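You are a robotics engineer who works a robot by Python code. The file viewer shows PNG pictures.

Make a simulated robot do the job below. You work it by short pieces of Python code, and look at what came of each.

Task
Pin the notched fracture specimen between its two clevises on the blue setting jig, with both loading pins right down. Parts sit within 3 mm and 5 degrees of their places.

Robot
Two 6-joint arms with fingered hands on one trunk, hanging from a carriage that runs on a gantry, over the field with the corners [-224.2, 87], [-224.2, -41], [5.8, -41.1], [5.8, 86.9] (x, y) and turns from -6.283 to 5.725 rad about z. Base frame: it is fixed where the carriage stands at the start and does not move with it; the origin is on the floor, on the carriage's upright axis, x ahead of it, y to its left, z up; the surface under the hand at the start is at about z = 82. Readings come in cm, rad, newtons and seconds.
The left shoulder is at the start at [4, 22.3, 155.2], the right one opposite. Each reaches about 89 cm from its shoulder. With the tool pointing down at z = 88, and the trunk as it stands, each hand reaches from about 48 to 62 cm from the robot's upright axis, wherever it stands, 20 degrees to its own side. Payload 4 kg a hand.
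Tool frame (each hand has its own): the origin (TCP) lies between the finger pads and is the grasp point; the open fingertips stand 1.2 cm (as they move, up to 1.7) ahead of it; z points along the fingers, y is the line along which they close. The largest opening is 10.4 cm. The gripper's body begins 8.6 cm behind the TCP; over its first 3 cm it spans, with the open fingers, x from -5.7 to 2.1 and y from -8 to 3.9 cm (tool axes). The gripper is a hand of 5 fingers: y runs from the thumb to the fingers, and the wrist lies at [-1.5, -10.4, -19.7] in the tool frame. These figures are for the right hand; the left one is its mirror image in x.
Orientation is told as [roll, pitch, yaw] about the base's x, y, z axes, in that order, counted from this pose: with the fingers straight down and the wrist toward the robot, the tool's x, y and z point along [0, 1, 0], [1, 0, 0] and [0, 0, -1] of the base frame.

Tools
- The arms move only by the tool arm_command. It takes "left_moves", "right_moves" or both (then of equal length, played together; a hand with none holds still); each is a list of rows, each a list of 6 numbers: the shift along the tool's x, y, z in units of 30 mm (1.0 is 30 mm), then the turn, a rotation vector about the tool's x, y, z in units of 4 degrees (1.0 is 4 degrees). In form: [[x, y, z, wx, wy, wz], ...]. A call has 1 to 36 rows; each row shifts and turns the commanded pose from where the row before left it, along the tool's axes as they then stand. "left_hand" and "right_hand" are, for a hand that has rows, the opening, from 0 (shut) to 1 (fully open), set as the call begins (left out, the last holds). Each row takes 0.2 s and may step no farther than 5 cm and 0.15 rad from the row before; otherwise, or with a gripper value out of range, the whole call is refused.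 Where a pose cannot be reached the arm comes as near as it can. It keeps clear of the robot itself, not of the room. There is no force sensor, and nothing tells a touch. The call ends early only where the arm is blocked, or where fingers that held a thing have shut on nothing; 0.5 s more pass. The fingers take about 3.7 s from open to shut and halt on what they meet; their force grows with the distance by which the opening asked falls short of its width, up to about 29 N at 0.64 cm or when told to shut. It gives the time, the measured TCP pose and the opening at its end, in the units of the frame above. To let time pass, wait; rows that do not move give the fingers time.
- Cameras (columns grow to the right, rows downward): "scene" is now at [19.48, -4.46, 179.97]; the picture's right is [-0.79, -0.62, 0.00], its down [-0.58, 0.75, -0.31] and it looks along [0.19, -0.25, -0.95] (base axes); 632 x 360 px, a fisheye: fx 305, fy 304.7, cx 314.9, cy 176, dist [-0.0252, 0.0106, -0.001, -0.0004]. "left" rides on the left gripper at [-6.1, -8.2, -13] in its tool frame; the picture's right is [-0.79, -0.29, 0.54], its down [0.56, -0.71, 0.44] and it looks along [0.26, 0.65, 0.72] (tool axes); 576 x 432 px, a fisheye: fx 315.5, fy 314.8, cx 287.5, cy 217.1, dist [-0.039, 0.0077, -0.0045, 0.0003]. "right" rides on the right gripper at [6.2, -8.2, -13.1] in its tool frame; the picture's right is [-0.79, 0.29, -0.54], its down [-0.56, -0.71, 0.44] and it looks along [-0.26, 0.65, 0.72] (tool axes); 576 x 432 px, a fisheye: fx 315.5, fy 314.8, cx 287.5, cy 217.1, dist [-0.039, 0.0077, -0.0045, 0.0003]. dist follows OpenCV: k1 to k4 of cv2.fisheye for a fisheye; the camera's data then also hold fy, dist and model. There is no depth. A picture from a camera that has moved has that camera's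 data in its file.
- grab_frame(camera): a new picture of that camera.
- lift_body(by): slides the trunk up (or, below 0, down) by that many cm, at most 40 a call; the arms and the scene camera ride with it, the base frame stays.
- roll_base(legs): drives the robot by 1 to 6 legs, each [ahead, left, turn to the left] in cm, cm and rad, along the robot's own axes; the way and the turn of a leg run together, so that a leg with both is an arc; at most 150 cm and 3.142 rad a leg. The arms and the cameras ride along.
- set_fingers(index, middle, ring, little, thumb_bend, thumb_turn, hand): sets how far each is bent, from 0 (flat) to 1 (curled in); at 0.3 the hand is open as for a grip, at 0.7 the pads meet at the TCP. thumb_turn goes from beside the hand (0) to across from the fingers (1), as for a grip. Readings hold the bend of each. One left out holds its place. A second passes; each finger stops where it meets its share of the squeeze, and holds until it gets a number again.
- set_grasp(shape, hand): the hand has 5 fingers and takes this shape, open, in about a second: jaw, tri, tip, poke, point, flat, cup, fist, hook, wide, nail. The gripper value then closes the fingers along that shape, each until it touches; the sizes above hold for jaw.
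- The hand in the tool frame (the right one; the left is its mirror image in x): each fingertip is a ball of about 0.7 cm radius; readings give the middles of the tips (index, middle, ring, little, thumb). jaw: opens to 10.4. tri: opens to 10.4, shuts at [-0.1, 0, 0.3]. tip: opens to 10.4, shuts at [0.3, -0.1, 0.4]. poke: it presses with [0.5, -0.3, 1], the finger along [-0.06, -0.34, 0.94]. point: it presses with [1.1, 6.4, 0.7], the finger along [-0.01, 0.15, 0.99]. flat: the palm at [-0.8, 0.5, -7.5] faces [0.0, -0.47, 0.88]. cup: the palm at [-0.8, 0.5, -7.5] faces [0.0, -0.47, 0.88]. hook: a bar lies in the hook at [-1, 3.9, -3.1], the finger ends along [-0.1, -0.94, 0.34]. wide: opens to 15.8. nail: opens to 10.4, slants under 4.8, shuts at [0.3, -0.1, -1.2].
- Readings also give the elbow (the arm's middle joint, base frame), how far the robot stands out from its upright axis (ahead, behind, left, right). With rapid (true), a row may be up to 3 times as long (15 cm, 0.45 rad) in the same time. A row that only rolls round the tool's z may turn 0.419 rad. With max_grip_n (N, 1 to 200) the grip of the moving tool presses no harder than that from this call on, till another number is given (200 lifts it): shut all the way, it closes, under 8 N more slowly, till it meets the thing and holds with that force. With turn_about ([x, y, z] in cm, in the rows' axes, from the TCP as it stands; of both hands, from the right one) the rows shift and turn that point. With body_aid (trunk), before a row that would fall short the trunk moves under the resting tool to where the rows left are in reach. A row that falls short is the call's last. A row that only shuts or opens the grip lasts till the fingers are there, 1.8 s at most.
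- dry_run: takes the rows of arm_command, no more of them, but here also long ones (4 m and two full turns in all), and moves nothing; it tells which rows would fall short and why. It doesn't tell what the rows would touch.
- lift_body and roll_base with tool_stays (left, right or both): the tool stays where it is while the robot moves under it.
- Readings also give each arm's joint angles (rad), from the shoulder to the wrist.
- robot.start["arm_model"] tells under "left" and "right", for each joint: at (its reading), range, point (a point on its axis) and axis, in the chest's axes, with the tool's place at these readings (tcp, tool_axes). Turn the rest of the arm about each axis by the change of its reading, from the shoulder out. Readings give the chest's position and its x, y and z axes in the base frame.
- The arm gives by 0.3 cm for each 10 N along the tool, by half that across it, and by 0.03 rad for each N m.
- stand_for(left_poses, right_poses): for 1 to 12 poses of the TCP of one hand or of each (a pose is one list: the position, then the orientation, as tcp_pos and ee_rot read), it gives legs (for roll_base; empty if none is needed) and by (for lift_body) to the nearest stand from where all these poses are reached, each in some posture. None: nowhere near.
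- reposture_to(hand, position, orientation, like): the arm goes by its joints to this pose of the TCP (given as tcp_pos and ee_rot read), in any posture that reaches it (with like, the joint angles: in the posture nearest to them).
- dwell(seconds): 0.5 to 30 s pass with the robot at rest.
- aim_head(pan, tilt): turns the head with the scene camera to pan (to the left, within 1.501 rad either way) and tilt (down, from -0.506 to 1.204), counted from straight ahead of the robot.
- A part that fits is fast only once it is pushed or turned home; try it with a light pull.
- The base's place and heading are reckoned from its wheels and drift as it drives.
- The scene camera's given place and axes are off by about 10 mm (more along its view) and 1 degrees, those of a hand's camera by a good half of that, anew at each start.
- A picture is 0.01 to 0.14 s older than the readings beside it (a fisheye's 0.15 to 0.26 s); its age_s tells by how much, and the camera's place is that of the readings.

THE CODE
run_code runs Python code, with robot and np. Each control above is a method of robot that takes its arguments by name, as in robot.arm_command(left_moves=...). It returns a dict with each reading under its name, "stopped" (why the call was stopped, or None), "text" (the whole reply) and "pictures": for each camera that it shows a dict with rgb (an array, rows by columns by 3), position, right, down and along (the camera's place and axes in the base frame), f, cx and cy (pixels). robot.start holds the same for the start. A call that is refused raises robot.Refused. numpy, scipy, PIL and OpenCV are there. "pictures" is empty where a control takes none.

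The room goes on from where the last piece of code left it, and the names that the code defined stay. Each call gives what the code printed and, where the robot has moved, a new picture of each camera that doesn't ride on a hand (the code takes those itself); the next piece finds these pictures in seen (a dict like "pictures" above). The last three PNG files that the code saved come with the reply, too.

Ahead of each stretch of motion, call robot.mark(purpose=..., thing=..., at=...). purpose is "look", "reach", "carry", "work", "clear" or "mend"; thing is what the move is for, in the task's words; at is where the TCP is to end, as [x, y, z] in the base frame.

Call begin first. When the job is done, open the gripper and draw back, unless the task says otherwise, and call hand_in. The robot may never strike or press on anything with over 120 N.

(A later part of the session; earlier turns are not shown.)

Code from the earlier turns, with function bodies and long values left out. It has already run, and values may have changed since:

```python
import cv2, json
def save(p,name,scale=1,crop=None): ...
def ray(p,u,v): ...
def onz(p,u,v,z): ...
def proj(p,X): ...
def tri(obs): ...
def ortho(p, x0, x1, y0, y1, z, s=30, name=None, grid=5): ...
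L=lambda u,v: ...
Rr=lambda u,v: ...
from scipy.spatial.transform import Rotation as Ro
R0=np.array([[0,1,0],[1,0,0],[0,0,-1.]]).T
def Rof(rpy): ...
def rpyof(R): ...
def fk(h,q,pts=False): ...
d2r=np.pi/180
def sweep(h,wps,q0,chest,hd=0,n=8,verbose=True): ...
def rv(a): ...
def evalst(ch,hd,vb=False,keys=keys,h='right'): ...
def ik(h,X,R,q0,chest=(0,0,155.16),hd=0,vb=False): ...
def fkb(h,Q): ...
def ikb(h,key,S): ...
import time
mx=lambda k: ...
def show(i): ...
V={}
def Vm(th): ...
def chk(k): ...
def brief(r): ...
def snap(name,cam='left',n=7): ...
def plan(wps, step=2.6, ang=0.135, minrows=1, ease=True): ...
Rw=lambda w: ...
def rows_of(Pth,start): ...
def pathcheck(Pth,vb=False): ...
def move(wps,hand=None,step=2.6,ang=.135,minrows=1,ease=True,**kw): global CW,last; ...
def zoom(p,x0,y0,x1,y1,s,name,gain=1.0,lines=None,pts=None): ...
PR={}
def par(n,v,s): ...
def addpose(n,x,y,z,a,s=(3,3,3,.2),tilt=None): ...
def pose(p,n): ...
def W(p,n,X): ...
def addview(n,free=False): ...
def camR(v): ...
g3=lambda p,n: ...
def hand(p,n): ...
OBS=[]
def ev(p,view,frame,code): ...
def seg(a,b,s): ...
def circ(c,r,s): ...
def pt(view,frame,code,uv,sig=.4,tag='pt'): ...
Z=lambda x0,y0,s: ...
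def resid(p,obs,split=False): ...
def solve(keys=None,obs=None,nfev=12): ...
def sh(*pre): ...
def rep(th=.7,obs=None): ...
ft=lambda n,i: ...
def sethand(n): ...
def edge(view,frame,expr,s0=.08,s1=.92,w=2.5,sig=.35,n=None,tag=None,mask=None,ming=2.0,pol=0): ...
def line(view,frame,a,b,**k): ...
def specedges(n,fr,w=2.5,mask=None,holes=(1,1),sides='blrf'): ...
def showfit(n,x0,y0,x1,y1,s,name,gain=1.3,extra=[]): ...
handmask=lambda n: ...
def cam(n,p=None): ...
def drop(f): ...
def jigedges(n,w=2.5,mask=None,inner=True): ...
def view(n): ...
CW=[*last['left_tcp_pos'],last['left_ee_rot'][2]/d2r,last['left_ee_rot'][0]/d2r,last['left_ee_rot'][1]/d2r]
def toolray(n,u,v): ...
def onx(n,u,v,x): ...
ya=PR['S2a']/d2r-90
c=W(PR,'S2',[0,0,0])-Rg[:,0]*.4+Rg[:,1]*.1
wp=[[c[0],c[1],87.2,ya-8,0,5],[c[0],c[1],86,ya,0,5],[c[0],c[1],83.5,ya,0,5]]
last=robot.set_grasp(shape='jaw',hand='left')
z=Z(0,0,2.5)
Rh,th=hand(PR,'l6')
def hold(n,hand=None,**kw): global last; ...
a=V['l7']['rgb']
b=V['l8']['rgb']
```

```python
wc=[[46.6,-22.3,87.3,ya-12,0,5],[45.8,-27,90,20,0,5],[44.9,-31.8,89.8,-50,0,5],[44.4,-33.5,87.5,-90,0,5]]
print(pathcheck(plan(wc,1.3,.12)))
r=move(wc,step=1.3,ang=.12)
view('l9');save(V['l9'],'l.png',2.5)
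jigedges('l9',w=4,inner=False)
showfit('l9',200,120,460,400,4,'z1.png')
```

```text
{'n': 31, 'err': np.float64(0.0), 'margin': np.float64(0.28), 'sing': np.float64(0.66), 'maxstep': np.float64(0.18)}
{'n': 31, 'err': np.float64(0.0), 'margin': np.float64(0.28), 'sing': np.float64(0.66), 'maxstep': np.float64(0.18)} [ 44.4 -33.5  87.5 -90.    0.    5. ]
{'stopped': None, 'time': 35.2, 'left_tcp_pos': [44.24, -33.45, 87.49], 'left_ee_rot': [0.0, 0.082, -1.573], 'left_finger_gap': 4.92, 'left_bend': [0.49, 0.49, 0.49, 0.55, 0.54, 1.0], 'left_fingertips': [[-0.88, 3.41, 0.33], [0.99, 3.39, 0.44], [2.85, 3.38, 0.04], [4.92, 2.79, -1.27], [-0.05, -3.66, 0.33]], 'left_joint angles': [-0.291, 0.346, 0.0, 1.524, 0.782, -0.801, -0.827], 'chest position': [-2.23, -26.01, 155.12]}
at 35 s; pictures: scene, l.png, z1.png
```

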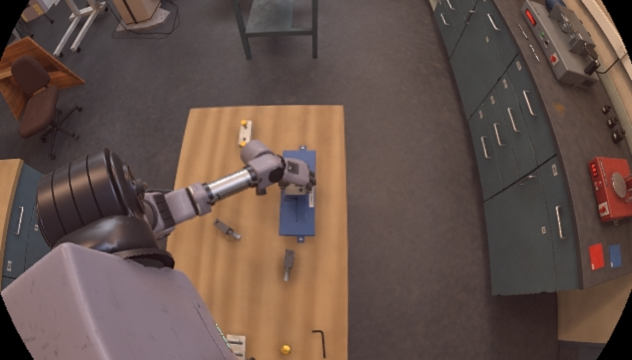

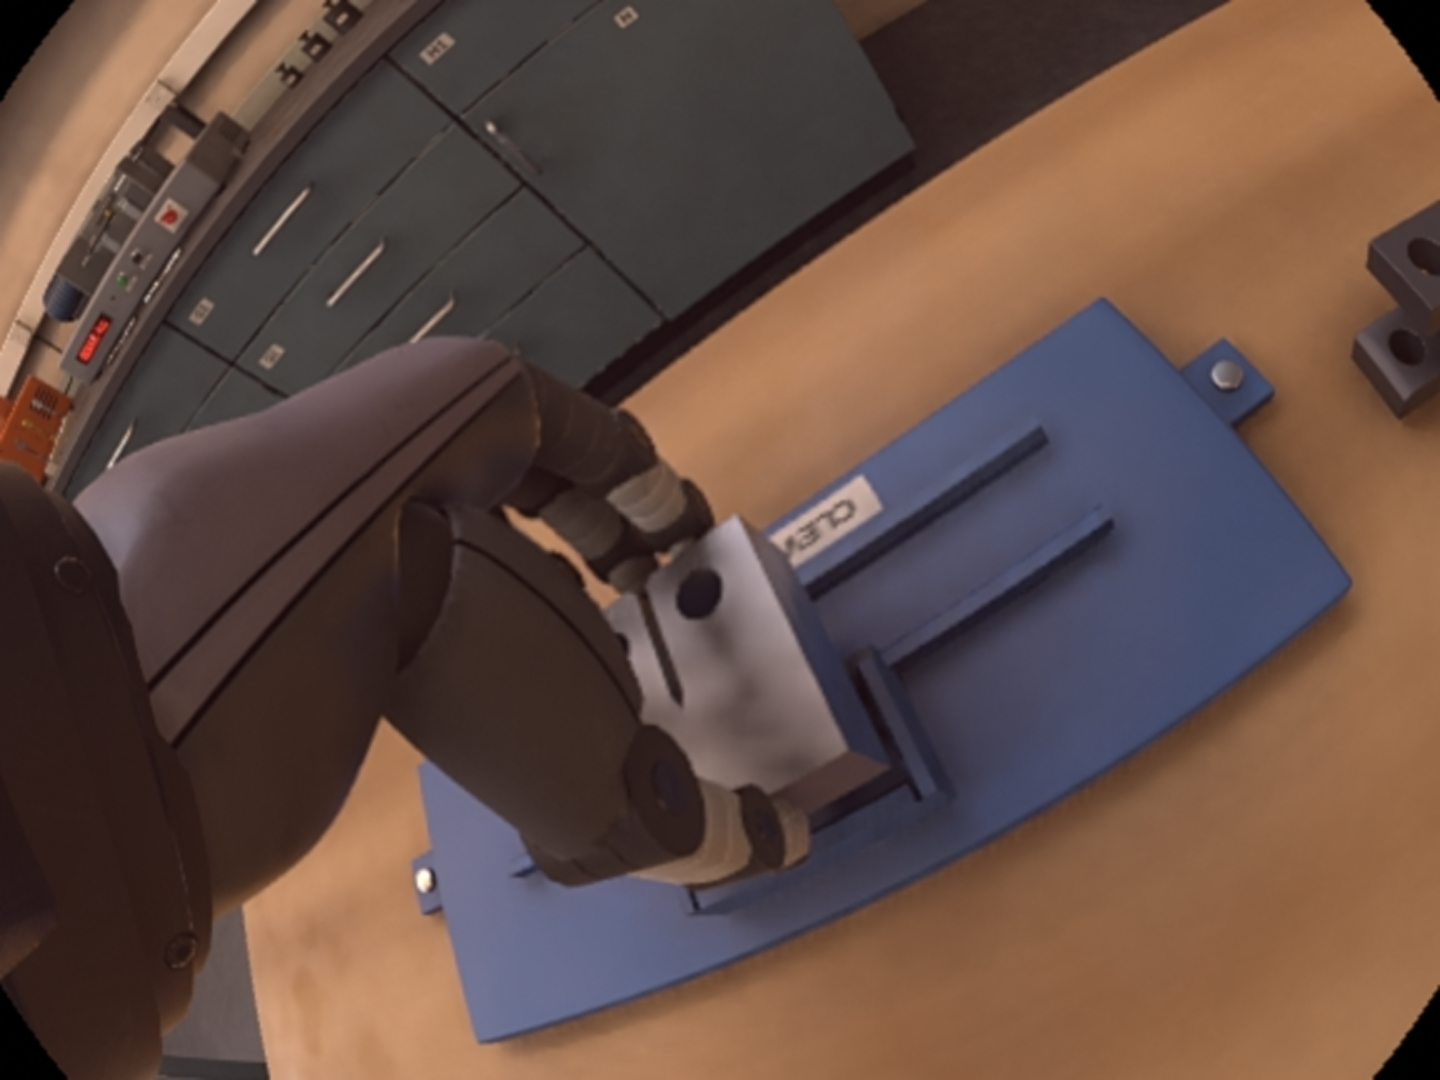

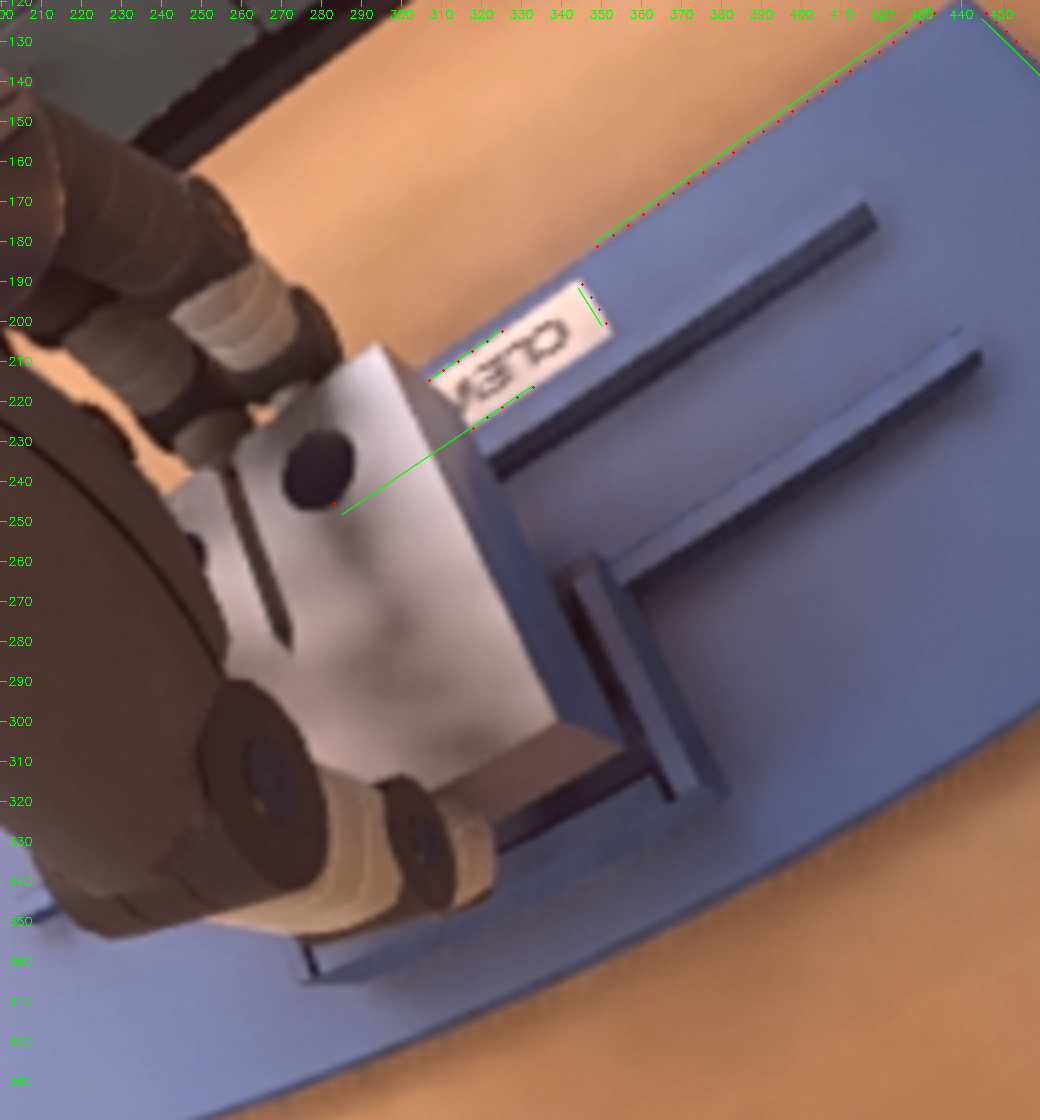

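```python
def polymask(*polys,d=4):
    m=np.zeros((432,576),np.uint8)
    for q in polys: cv2.fillConvexPoly(m,cv2.convexHull(np.round(q).astype(np.int32)),1)
    return cv2.dilate(m,np.ones((2*d+1,2*d+1),np.uint8))
def pj(n,fr,e): return proj(cam(n),ev(PR,n,fr,e))
SBOX='[[Sw,Sl,0],[-Sw,Sl,0],[-Sw,-Sl,0],[Sw,-Sl,0],[Sw,Sl,0],[Sw,Sl,-St],[-Sw,Sl,-St],[-Sw,-Sl,-St],[Sw,-Sl,-St]]'
def tohand(n,fr,hf,s=(.1,.1,.03,.02),tilt=.004):
    Rh,th=hand(PR,n);H=Rh@R0.T;R,t=pose(PR,fr);R=H.T@R;t=H.T@(t-th);setpose(hf,R,t,s,tilt)
def setpose(fr,R,t,s,tilt):
    zz=R[:,2];ax=np.cross([0,0,1],zz);ax=ax/max(np.linalg.norm(ax),1e-12)*np.arccos(np.clip(zz[2],-1,1));Rz=rv(ax).T@R
    addpose(fr,*t,np.arctan2(Rz[1,0],Rz[0,0]),s)
    if tilt: par(fr+'u',ax[0],tilt);par(fr+'v',ax[1],tilt)
def injig(n,fr,e='[[0,0,0]]'):
    R,t=pose(PR,'j');return (ev(PR,n,fr,e)-t)@R
def rel(n,fr):
    q=injig(n,fr,'[[0,0,0],[1,0,0],[0,1,0],[0,0,1]]');R=(q[1:]-q[0]).T;return q[0],Ro.from_matrix(R).as_euler('xyz',degrees=True)
z=Z(200,150,5);addpose('S3',PR['S2x'],PR['S2y'],PR['S2z'],PR['S2a'],(.3,.3,.02,.03))
pt('l7','S3','-Sw,Sl,0',z(697,753),.5);pt('l7','S3','-Sw,-Sl,0',z(476,277),.6);pt('l7','S3','-Sw,Sl,-St',z(780,785),.7);specedges('l7','S3',w=4,sides='',holes=(1,0));jigedges('l7',inner=False)
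K=lambda *pre:[k for k in PR if any(k.startswith(a) for a in pre)]
solve(K('S3','l7'),[o for o in OBS if o[0]=='l7']);tohand('l7','S3','hS',(.1,.1,.06,.02),.006)
n='l9';m=polymask(pj(n,'hS',SBOX));jigedges(n,w=3,mask=m,inner=False);specedges(n,'hS',sides='bl',holes=(1,0))
z=Z(200,120,4);pt(n,'hS','-Sw,-Sl,0',z(377,340),.5);pt(n,'hS','-Sw,Sl,-St',z(628,747),.5);line(n,'hS','-Sw,Sl,-St','-.5,Sl,-St')
pt(n,'j','-wi,bo,wh',z(674,802),.6);pt(n,'j','-wi,wf,wh',z(573,576),.6);pt(n,'j','wi,bo,wh',z(314,981),.7)
line(n,'j','-wi,wf,wh','-wi,bp,wh',w=2);line(n,'j','-rl,-ci,rh','-4,-ci,rh',w=2);line(n,'j','-rl,-cw,0','-4,-cw,0',w=2);line(n,'j','-rl,co,rh','-4.2,co,rh',w=2);line(n,'j','-rl,co,0','-4.2,co,0',w=2)
pt(n,'j','-rl,-cw,0',z(880,226),.6);pt(n,'j','-rl,co,0',z(985,358),.6)
z=Z(340,110,6);pt('l3','j','-wi+.1,bi,bh',z(436,805),1);pt('l3','j','pw+.07,bi,bh',z(122,288),.7);pt('l3','j','pw+.07,bo,bh',z(78,313),.7)
solve(K('b','hS','l9','rl'))
for v in('l2','l3','l5'): line(v,'j','-2.7,bi,bh','2.7,bi,bh',w=1.5,pol=1);line(v,'j','-2.7,bo,bh','1,bo,bh',w=2)
print(solve());sh('m','j','hS','St','l9','k','b','c','s','w','p','r');rep(.8)
print(rel('l9','hS'));showfit('l9',200,120,460,400,4,'z1.png');showfit('l3',340,110,510,290,6,'z2.png',1.7);zoom(V['l6'],205,390,355,432,8,'z3.png',1.7,lines=[pj('l6','j','[[-2,bp,sh],[-1,bp,sh]]'),pj('l6','j','[[-2,bi,bh],[-1,bi,bh]]'),pj('l6','j','[[-2,bo,bh],[-1,bo,bh]]')])
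```

```text
368.8618383650854
{'mtx': '-0.385~0.061', 'mrx': '-0.000~0.002', 'mty': '-1.053~0.059', 'mry': '-0.004~0.002', 'mtz': '-0.948~0.057', 'mrz': '-0.005~0.004', 'jx': '44.810~0.060', 'jy': '-35.002~0.223', 'jz': '83.185~0.058', 'ja': '-0.001~0.004', 'pl': '14.903~0.059', 'py0': '-4.499~0.219', 'py1': '6.912~0.219', 'sw': '0.106~0.003', 'sz': '0.761~0.014', 'cw': '1.361~0.218', 'ci': '1.503~0.218', 'co': '1.878~0.218', 'rh': '0.807~0.016', 'rl': '10.527~0.054', 'sh': '1.297~0.037', 'sf': '1.316~0.218', 'so': '3.642~0.017', 'wh': '1.990~0.021', 'wi': '3.232~0.018', 'pw': '3.046~0.031', 'wf': '1.932~0.219', 'bo': '5.654~0.218', 'bh': '1.957~0.050', 'bi': '5.167~0.221', 'bp': '4.876~0.247', 'St': '2.448~0.041', 'r0tx': '-0.140~0.132', 'r0rx': '-0.009~0.004', 'r0ty': '0.337~0.195', 'r0ry': '0.000~0.002', 'r0tz': '-0.284~0.161', 'r0rz': '-0.001~0.004', 'kf': '-0.002~0.002', 'kx': '2.507~0.667', 'ky': '0.255~0.631', 'l9tx': '0.037~0.063', 'l9rx': '-0.001~0.002', 'l9ty': '-0.029~0.058', 'l9ry': '0.000~0.002', 'l9tz': '-0.036~0.031', 'l9rz': '0.006~0.001', 'hSx': '-0.305~0.033', 'hSy': '0.494~0.027', 'hSz': '0.972~0.043', 'hSa': '1.579~0.005', 'hSu': '-0.001~0.005', 'hSv': '-0.078~0.004'}
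l1 pt:pl,py1,0 [-1.2 -0.3]
r0 pt:-so,bo,wh [-0.3 -1.5]
r0 pt:-so,wf,wh [1.2 1. ]
l2 pt:-so,bo,0 [0.2 1.2]
l1 pt:-so,bo,0 [0.7 1. ]
l1 pt:pw,bp,sh [1.7 0.2]
l1 pt:Sw,-Sl,0 [-1.   0.7]
l2 pt:Sw,Sl,-St [1.2 0.9]
l3 j:seg([-pl,py1,0],[pl,py1,0],@)0.02 (21, np.float64(-0.46), np.float64(0.79))
l9 pt:-wi,wf,wh [-0.1  2. ]
l9 j:seg([-rl,co,0],[-4.2,co,0],@)0.08 (24, np.float64(-0.17), np.float64(0.88))
l9 pt:-rl,co,0 [0.4 1.9]
l3 pt:-wi+.1,bi,bh [1.1 2. ]
(array([-0.062,  1.757,  5.244]), array([0.186, 0.085, 0.715]))
at 35 s; pictures: z1.png, z2.png, z3.png
```

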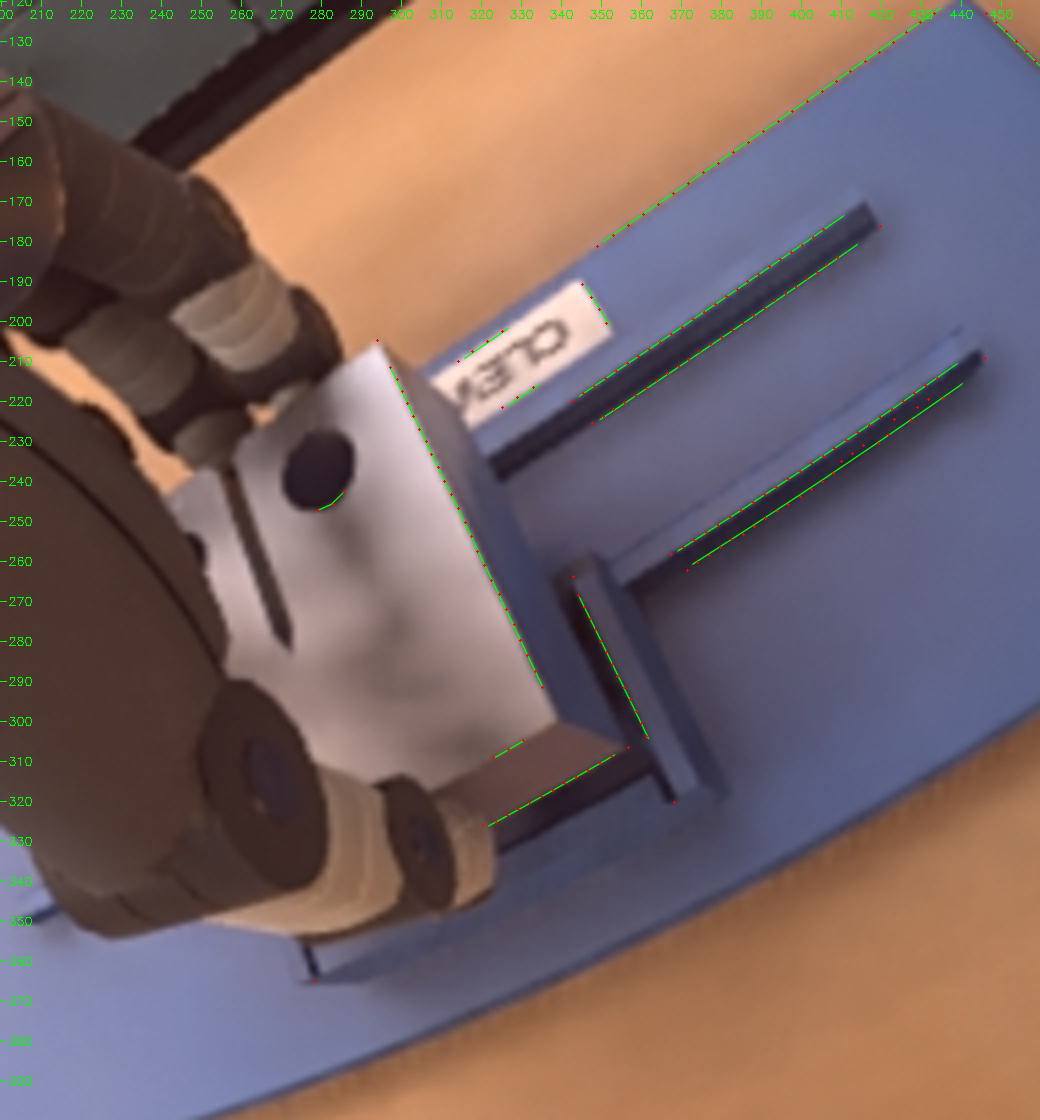

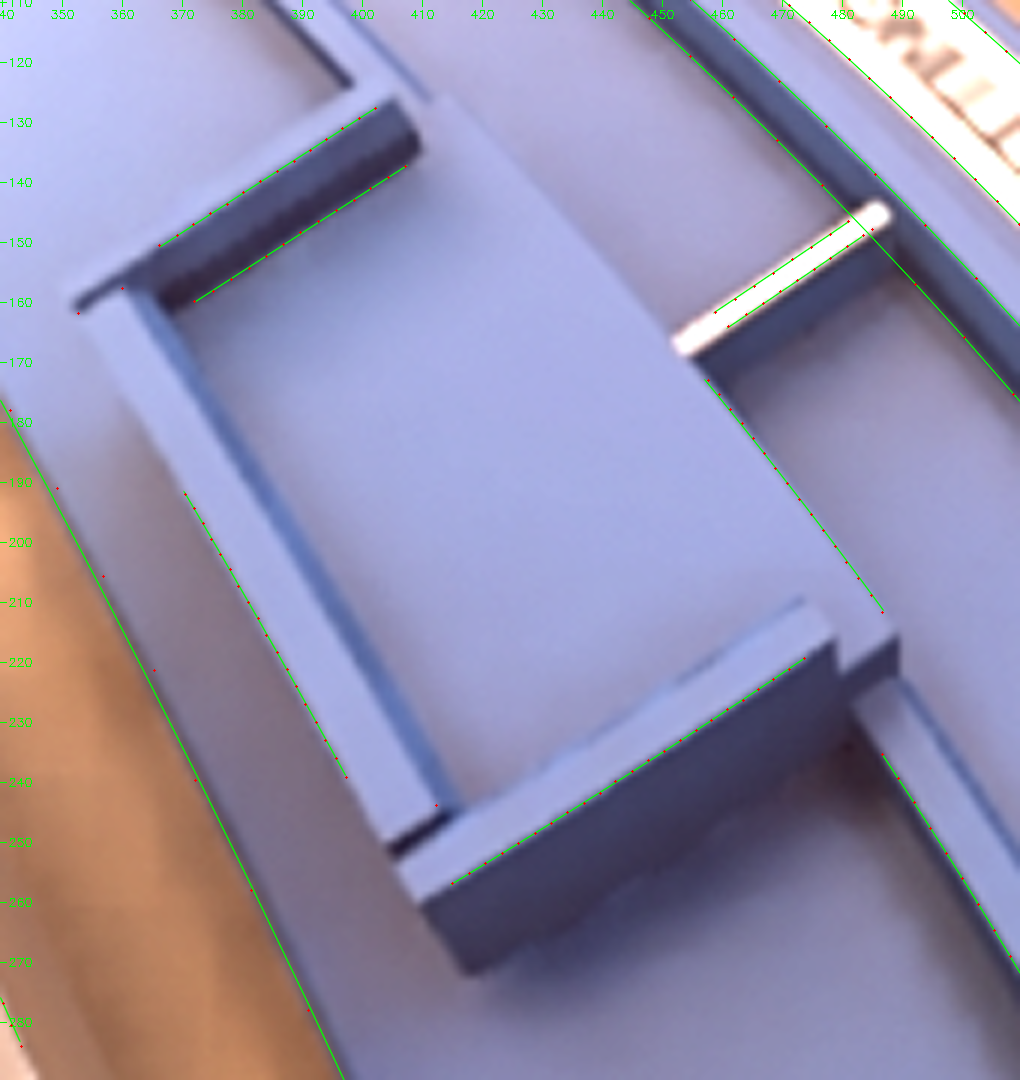

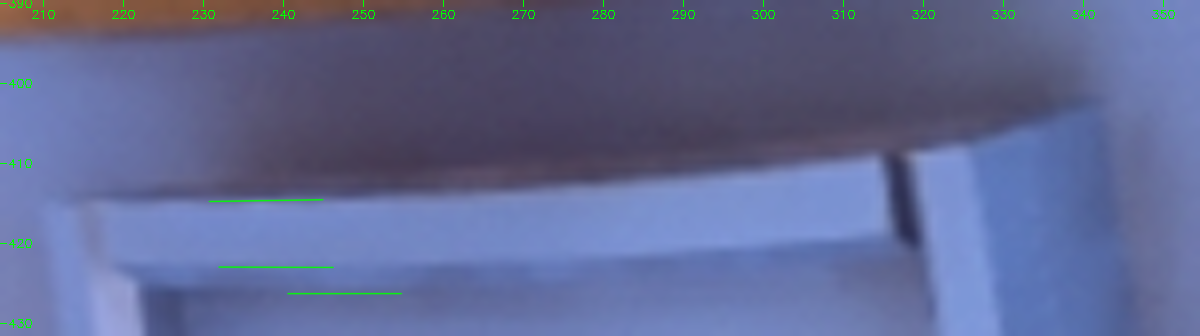

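```python
drop(lambda o:o[6] in('pt:-wi+.1,bi,bh','pt:pw+.07,bi,bh','pt:-rl,co,0','pt:-wi,wf,wh','pt:pw,bp,sh') or '[-rl,co,0]' in o[6])
def d(dx=0,dy=0,dz=0,da=0,dr=0,dp=0): return list(np.array(CW)+[dx,dy,dz,da,dr,dp])
r=move([d(.06,.1,-.55,-.6),d(.06,.1,-1.6,-.6)],step=.35)
def look(n,hf,box,w=4,inner=False,more=None):
    view(n);m=polymask(pj(n,hf,box),*([pj(n,f,e) for f,e in more] if more else []))
    for ww in(w,2):
        jigedges(n,w=ww,mask=m,inner=inner);solve(K(n+'t',n+'r'),[o for o in OBS if o[0]==n])
    return m
m=look('la','hS',SBOX);print(rel('la','hS'));sh('la')
showfit('la',200,120,460,400,4,'z1.png',extra=[('hS',SBOX)])
```

```text
{'n': 7, 'err': np.float64(0.0), 'margin': np.float64(0.73), 'sing': np.float64(0.78), 'maxstep': np.float64(0.01)} [ 44.46 -33.4   85.9  -90.6    0.     5.  ]
{'stopped': None, 'time': 36.9, 'left_tcp_pos': [44.26, -33.23, 86.07], 'left_ee_rot': [-0.004, 0.089, -1.581], 'left_finger_gap': 4.92, 'left_bend': [0.49, 0.49, 0.49, 0.55, 0.54, 1.0], 'left_fingertips': [[-0.88, 3.41, 0.33], [0.99, 3.39, 0.44], [2.85, 3.38, 0.04], [4.92, 2.79, -1.27], [-0.05, -3.66, 0.33]], 'left_joint angles': [-0.26, 0.333, 0.0, 1.454, 0.799, -0.787, -0.88], 'chest position': [-2.21, -26.0, 155.14]}
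(array([0.063, 1.82 , 3.75 ]), array([0.533, 0.174, 0.   ]))
{'latx': '0.022~0.016', 'larx': '-0.002~0.002', 'laty': '-0.049~0.021', 'lary': '0.000~0.001', 'latz': '-0.092~0.011', 'larz': '0.001~0.001'}
at 37 s; pictures: scene, z1.png
```

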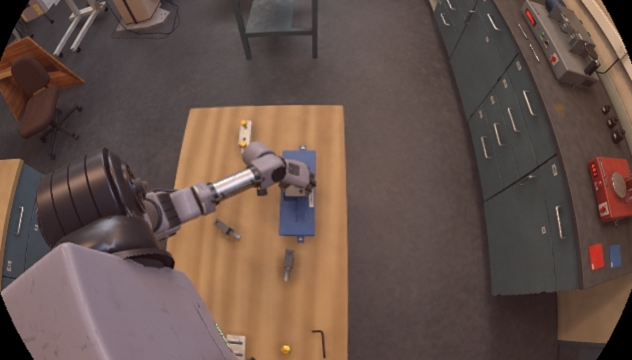

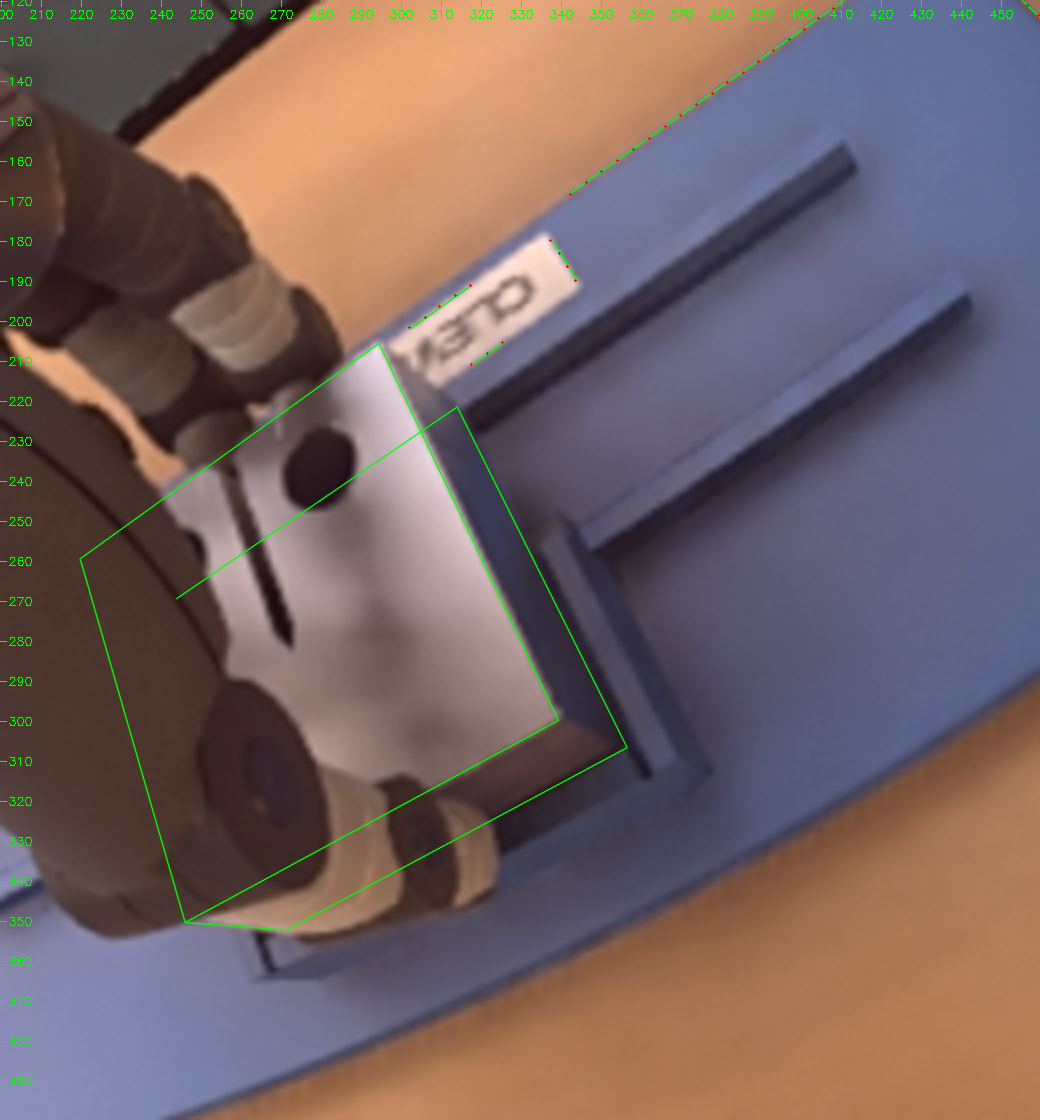

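```python
for n_,v,s in [('Cf',1.25,.2),('Cb',4,.6),('Cw',1.25,.2),('Ch',5.1,.5),('Ce',1.2,.3),('Cr',.6,.2),('Kr',.8,.3),('Kl',7.8,1),('Cs',2,.6)]: par(n_,v,s)
addpose('A0',23.5,-31.8,87.1,-.12);addpose('B0',32.3,-8.3,87.1,58*d2r)
z=Z(0,205,8)
for c_,a in[('Cf,Cw,0',(702,1300)),('Cf,-Cw,0',(821,1403)),('-Cb,Cw,0',(523,1565)),('-Cb,-Cw,0',(648,1667)),('0,0,0',(713,1418))]: pt('r0','A0',c_,z(*a),.6)
z=Z(0,0,2.5)
for c_,a in[('Cf,-Cw,0',(1368,240)),('Cf,-Cw,-Ce',(1367,268)),('Cf,-Cw,Ce-Ch',(1355,334)),('Cf,-Cw,-Ch',(1352,356)),('Cf,Cw,-Ch',(1400,420)),('0,0,Ce-Ch',(1406,348)),('0,0,0',(1427,257))]: pt('l9','A0',c_,z(*a),.6)
z=Z(0,205,8);pt('r0','A0','-Kl,0,-Ch/2+Kr',z(478,1785),1)
solve(K('A0','C','K'),[o for o in OBS if o[1]=='A0']);sh('A0','C','K');rep(.8,[o for o in OBS if o[1]=='A0'])
robot.mark(purpose='clear',thing='notched fracture specimen',at=[42,-33,93])
hold(4,.76)
r=move([d(0,0,2.5),[41.5,-33,93.5,-92,0,3]],step=1.8)
view('lb');save(V['lb'],'l.png',2.5)
```

```text
{'Cf': '1.205~0.050', 'Cb': '4.268~0.081', 'Cw': '1.230~0.022', 'Ch': '4.970~0.071', 'Ce': '1.063~0.055', 'Cr': '0.600~0.200', 'Kr': '0.814~0.299', 'Kl': '8.387~0.181', 'Cs': '2.000~0.600', 'A0x': '23.567~0.059', 'A0y': '-31.912~0.024', 'A0z': '87.136~0.064', 'A0a': '-0.122~0.009'}
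r0 pt:Cf,Cw,0 [-1.3  0.3]
{'stopped': None, 'time': 38.8, 'left_tcp_pos': [44.37, -33.24, 85.84], 'left_ee_rot': [-0.002, 0.087, -1.583], 'left_finger_gap': 7.79, 'left_bend': [0.39, 0.39, 0.4, 0.43, 0.41, 0.98], 'left_fingertips': [[-0.97, 4.71, 0.44], [0.98, 4.69, 0.31], [2.96, 4.73, 0.02], [5.15, 4.17, -1.26], [0.04, -4.79, 0.26]], 'left_joint angles': [-0.258, 0.333, 0.0, 1.447, 0.805, -0.784, -0.888], 'chest position': [-2.21, -26.01, 155.12]}
{'n': 7, 'err': np.float64(0.01), 'margin': np.float64(0.69), 'sing': np.float64(0.79), 'maxstep': np.float64(0.08)} [ 41.5 -33.   93.5 -92.    0.    3. ]
{'stopped': None, 'time': 40.6, 'left_tcp_pos': [41.39, -32.86, 93.46], 'left_ee_rot': [-0.003, 0.055, -1.603], 'left_finger_gap': 7.82, 'left_bend': [0.39, 0.39, 0.4, 0.43, 0.41, 0.98], 'left_fingertips': [[-0.97, 4.71, 0.44], [0.98, 4.69, 0.31], [2.96, 4.73, 0.02], [5.15, 4.17, -1.26], [0.04, -4.79, 0.26]], 'left_joint angles': [-0.449, 0.398, 0.0, 1.824, 0.733, -0.862, -0.677], 'chest position': [-2.21, -26.0, 155.12]}
at 41 s; pictures: scene, l.png
```

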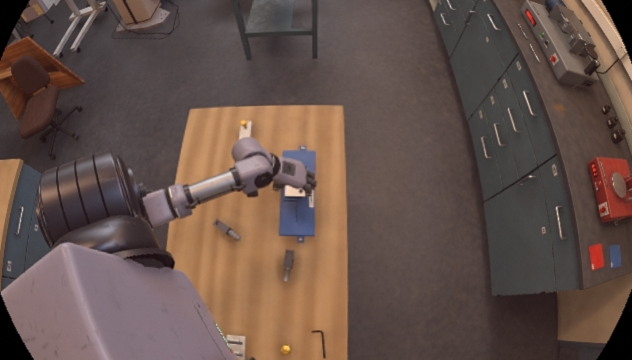

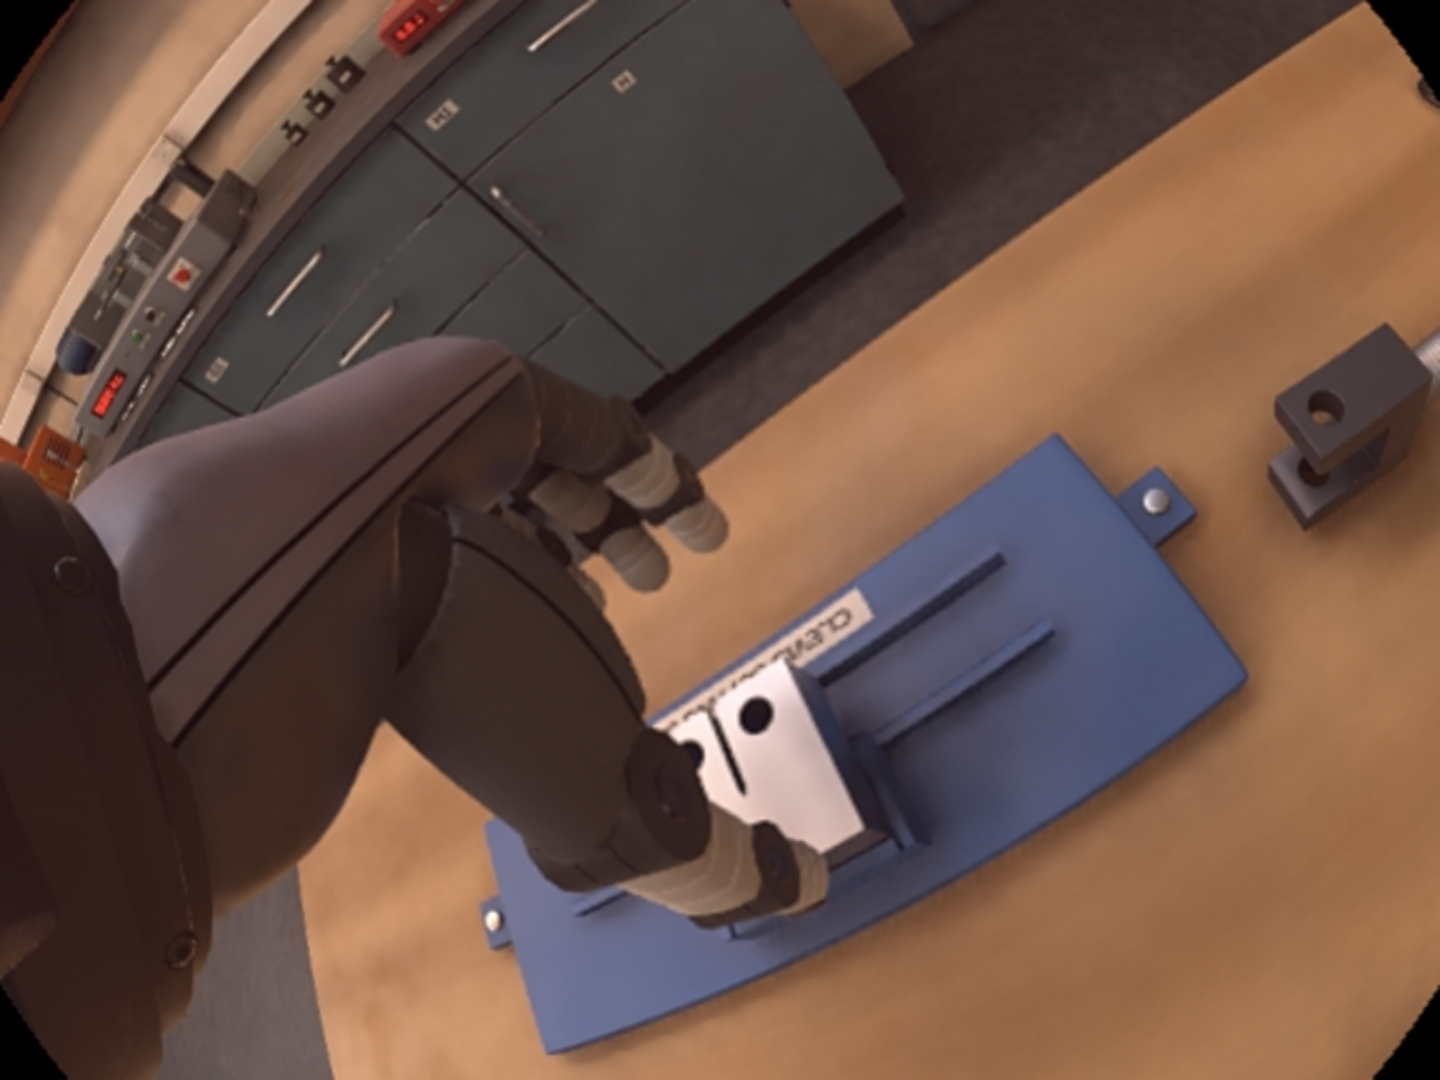

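```python
n='lb';q=W(PR,'j',[0,1.85,3.75]);addpose('SF',*q,PR['ja'],(.3,.3,.1,.05),.004)
m=polymask(pj(n,'SF',SBOX))
def rails(n,m,w=2):
    for a,b in(('-rl','-4.3'),('4.3','rl')):
        line(n,'j',a+',-ci,rh',b+',-ci,rh',w=w,mask=m,ming=5);line(n,'j',a+',-cw,0',b+',-cw,0',w=w,mask=m,ming=5);line(n,'j',a+',co,rh',b+',co,rh',w=w,mask=m,ming=5)
for ww in(4,2):
    jigedges(n,w=ww,mask=m,inner=False);drop(lambda o:o[0]==n and ('[lx,ly0,0.02],@' in o[6] or '[lx,ly1,0.02],@' in o[6]));specedges(n,'SF',w=ww,holes=(1,0),sides='blf')
    if ww==2: rails(n,m)
    solve(K(n+'t',n+'r','SF'),[o for o in OBS if o[0]==n])
print(rel(n,'SF'));sh(n)
CTOP='[[Cf,Cw,0],[Cf,-Cw,0],[-Cb,-Cw,0],[-Cb,Cw,0],[Cf,Cw,0]]'
CSIDE='[[Cf,%s,0],[Cf,%s,-Ce],[-Cs,%s,-Ce],[-Cs,%s,Ce-Ch],[Cf,%s,Ce-Ch],[Cf,%s,-Ch],[-Cb,%s,-Ch],[-Cb,%s,0]]'
CH='circ([0,0,0],Cr,np.linspace(0,1,20))'
cex=lambda f,s='Cw':[(f,CTOP),(f,CSIDE.replace('%s',s)),(f,CH)]
showfit(n,495,115,576,220,10,'z1.png',2,extra=cex('A0'));zoom(V[n],495,115,576,220,10,'z2.png',2)
showfit(n,245,210,440,390,6,'z3.png',1.3)
```

```text
(array([-0.033,  1.845,  3.861]), array([-0.094,  0.005, -0.015]))
{'lbtx': '0.125~0.026', 'lbrx': '0.003~0.002', 'lbty': '-0.104~0.019', 'lbry': '-0.001~0.002', 'lbtz': '-0.095~0.022', 'lbrz': '0.001~0.001'}
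at 41 s; pictures: z1.png, z2.png, z3.png
```

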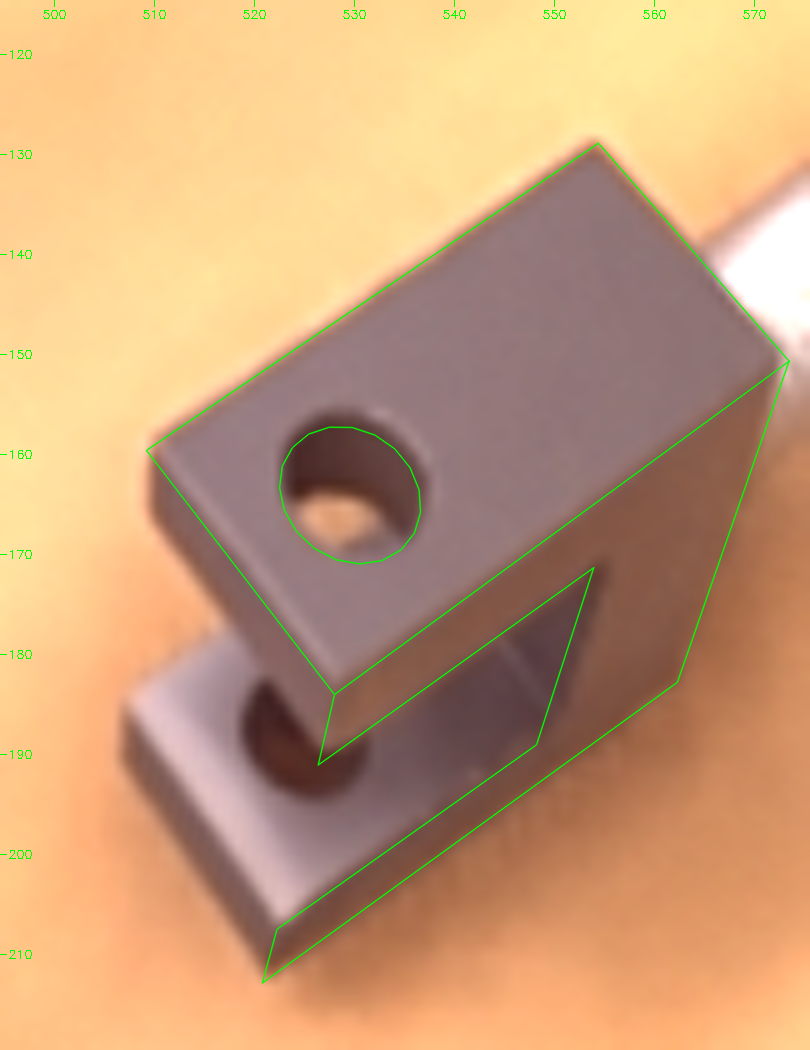

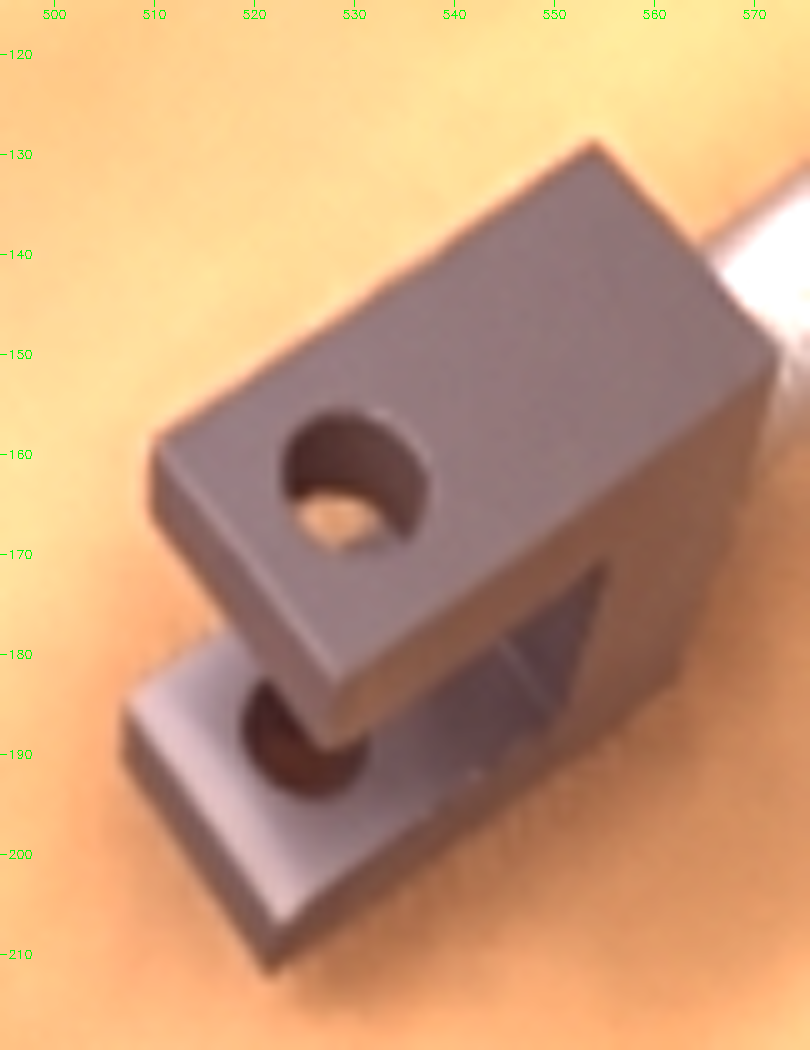

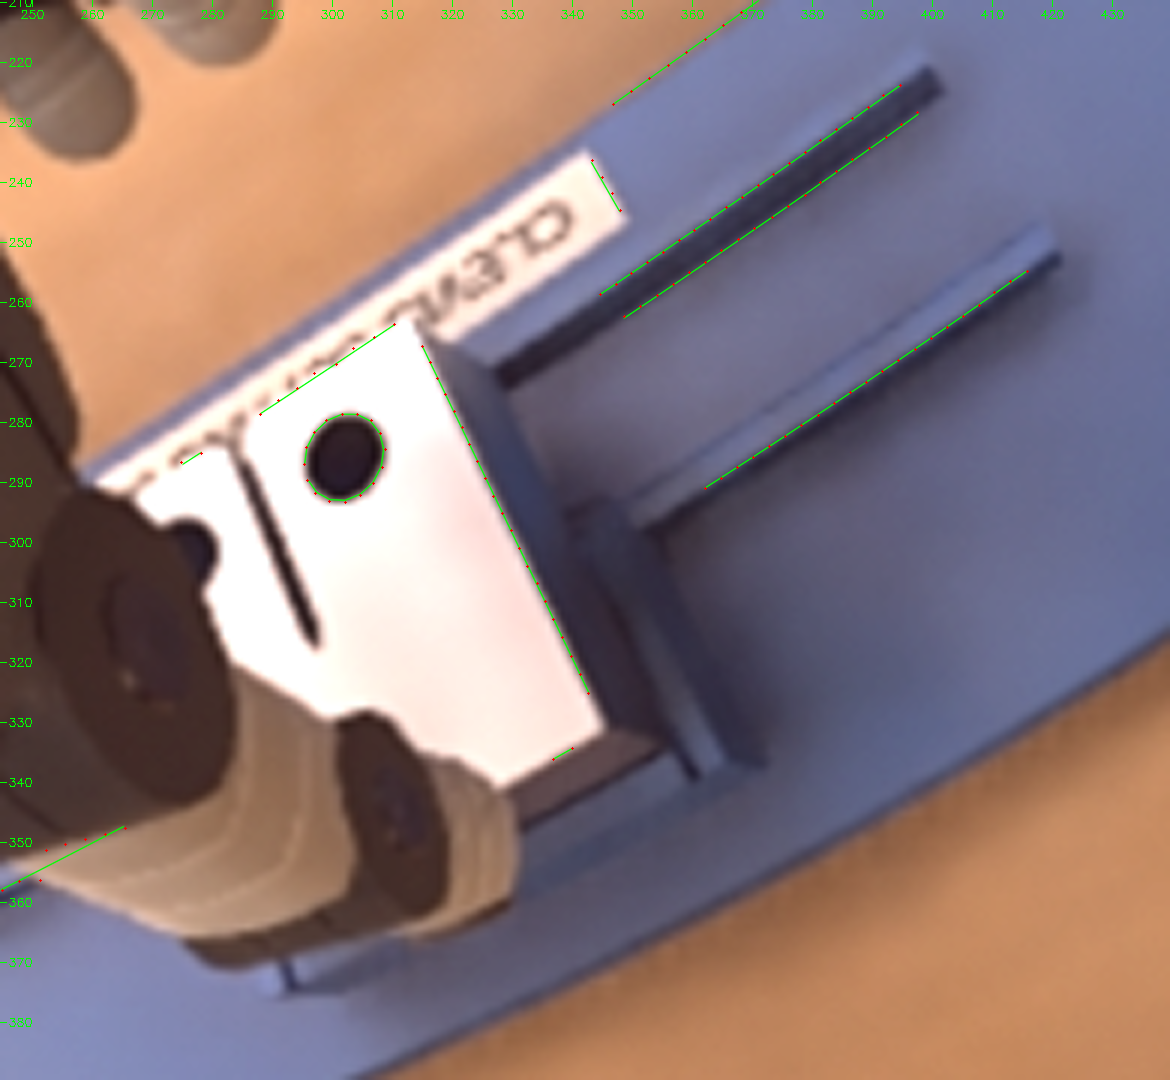

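```python
drop(lambda o:o[0]=='lb' and '[4.3,' in o[6])
def clevedges(n,fr,w=2.5,mask=None,which='fblrh',ming=3):
    m=handmask(n) if mask is None else mask|handmask(n);k=dict(w=w,mask=m,ming=ming)
    if 'f' in which: line(n,fr,'Cf,Cw,0','Cf,-Cw,0',**k,s0=.15,s1=.85)
    if 'b' in which: line(n,fr,'-Cb,Cw,0','-Cb,-Cw,0',**k,s0=.15,s1=.85)
    if 'l' in which: line(n,fr,'-Cb,Cw,0','Cf,Cw,0',**k)
    if 'r' in which: line(n,fr,'-Cb,-Cw,0','Cf,-Cw,0',**k)
    if 'h' in which: edge(n,fr,'circ([0,0,0],Cr,@)',0,.94,n=16,**k)
n='lb';clevedges(n,'A0',which='blrh');z=Z(495,115,10)
for c_,a in[('Cf,Cw,-Ce',(325,752)),('-Cs,Cw,-Ce',(609,555)),('Cf,Cw,-Ch',(272,980)),('Cf,Cw,Ce-Ch',(278,925)),('Cf,-Cw,Ce-Ch',(122,700)),('Cf,-Cw,-Ch',(119,760)),('Cf,-Cw,0',(149,438)),('Cf,-Cw,-Ce',(146,508)),('Cf,Cw,0',(330,688))]: pt(n,'A0',c_,z(*a),.5)
line(n,'A0','Cf,-Cw,-Ch','Cf,Cw,-Ch')
t0=time.time();print(solve(nfev=8),time.time()-t0);sh('m','j','A0','C','K','St','sh','k','SF');rep(.9)
robot.mark(purpose='reach',thing='first clevis',at=[float(v) for v in W(PR,'A0',[-3.15,0,-.65])])
last=robot.set_grasp(shape='tri',hand='left')
g=W(PR,'A0',[-3.15,0,-.65]);ya=PR['A0a']/d2r-90;print(g,ya)
r=move([[g[0]+3,g[1]-.2,92,ya+1,0,0],[g[0],g[1],89.3,ya,0,0],[g[0],g[1],g[2],ya,0,0]],hand=.42,step=1.8)
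view('lc');showfit('lc',200,150,420,380,5,'z1.png',1.6,extra=cex('A0'));save(V['lc'],'l.png',2)
```

```text
378.8967591558845 14.260732650756836
{'mtx': '-0.388~0.049', 'mrx': '-0.001~0.002', 'mty': '-1.069~0.049', 'mry': '-0.004~0.002', 'mtz': '-0.930~0.050', 'mrz': '-0.003~0.003', 'jx': '44.791~0.043', 'jy': '-35.011~0.231', 'jz': '83.182~0.054', 'ja': '-0.002~0.003', 'sh': '1.272~0.037', 'St': '2.442~0.040', 'kf': '-0.002~0.001', 'kx': '2.925~0.581', 'ky': '0.030~0.603', 'Cf': '1.220~0.022', 'Cb': '4.170~0.030', 'Cw': '1.230~0.008', 'Ch': '5.048~0.049', 'Ce': '1.061~0.037', 'Cr': '0.609~0.009', 'Kr': '0.812~0.299', 'Kl': '8.311~0.181', 'Cs': '2.092~0.062', 'A0x': '23.443~0.081', 'A0y': '-31.905~0.083', 'A0z': '87.112~0.074', 'A0a': '-0.123~0.005', 'SFx': '44.742~0.044', 'SFy': '-33.130~0.047', 'SFz': '87.026~0.068', 'SFa': '-0.000~0.005', 'SFu': '-0.001~0.004', 'SFv': '-0.000~0.004'}
r0 pt:-so,bo,wh [-0.3 -1.6]
r0 pt:-so,wf,wh [1.1 0.8]
l1 pt:Sw,-Sl,0 [-1.   0.8]
l2 pt:Sw,Sl,-St [1.2 0.9]
l3 j:seg([-pl,py1,0],[pl,py1,0],@)0.02 (21, np.float64(-0.46), np.float64(0.79))
r0 pt:Cf,Cw,0 [-1.4  0.9]
[ 20.317 -31.52   86.462] -97.02947661338523
{'n': 17, 'err': np.float64(0.01), 'margin': np.float64(0.27), 'sing': np.float64(0.7), 'maxstep': np.float64(0.07)} [ 20.32 -31.52  86.46 -97.03   0.     0.  ]
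{'stopped': None, 'time': 45.4, 'left_tcp_pos': [20.2, -31.39, 86.59], 'left_ee_rot': [-0.002, -0.001, -1.692], 'left_finger_gap': 4.44, 'left_bend': [0.53, 0.54, 0.95, 0.96, 0.52, 1.0], 'left_fingertips': [[-0.81, 2.92, 0.38], [1.0, 2.95, 0.36], [2.56, -0.64, -5.57], [4.16, -1.05, -6.14], [0.01, -3.02, 0.29]], 'left_joint angles': [-0.665, -0.106, 0.0, 1.768, 0.571, -0.698, -1.147], 'chest position': [-2.21, -26.01, 155.12]}
at 45 s; pictures: scene, z1.png, l.png
```

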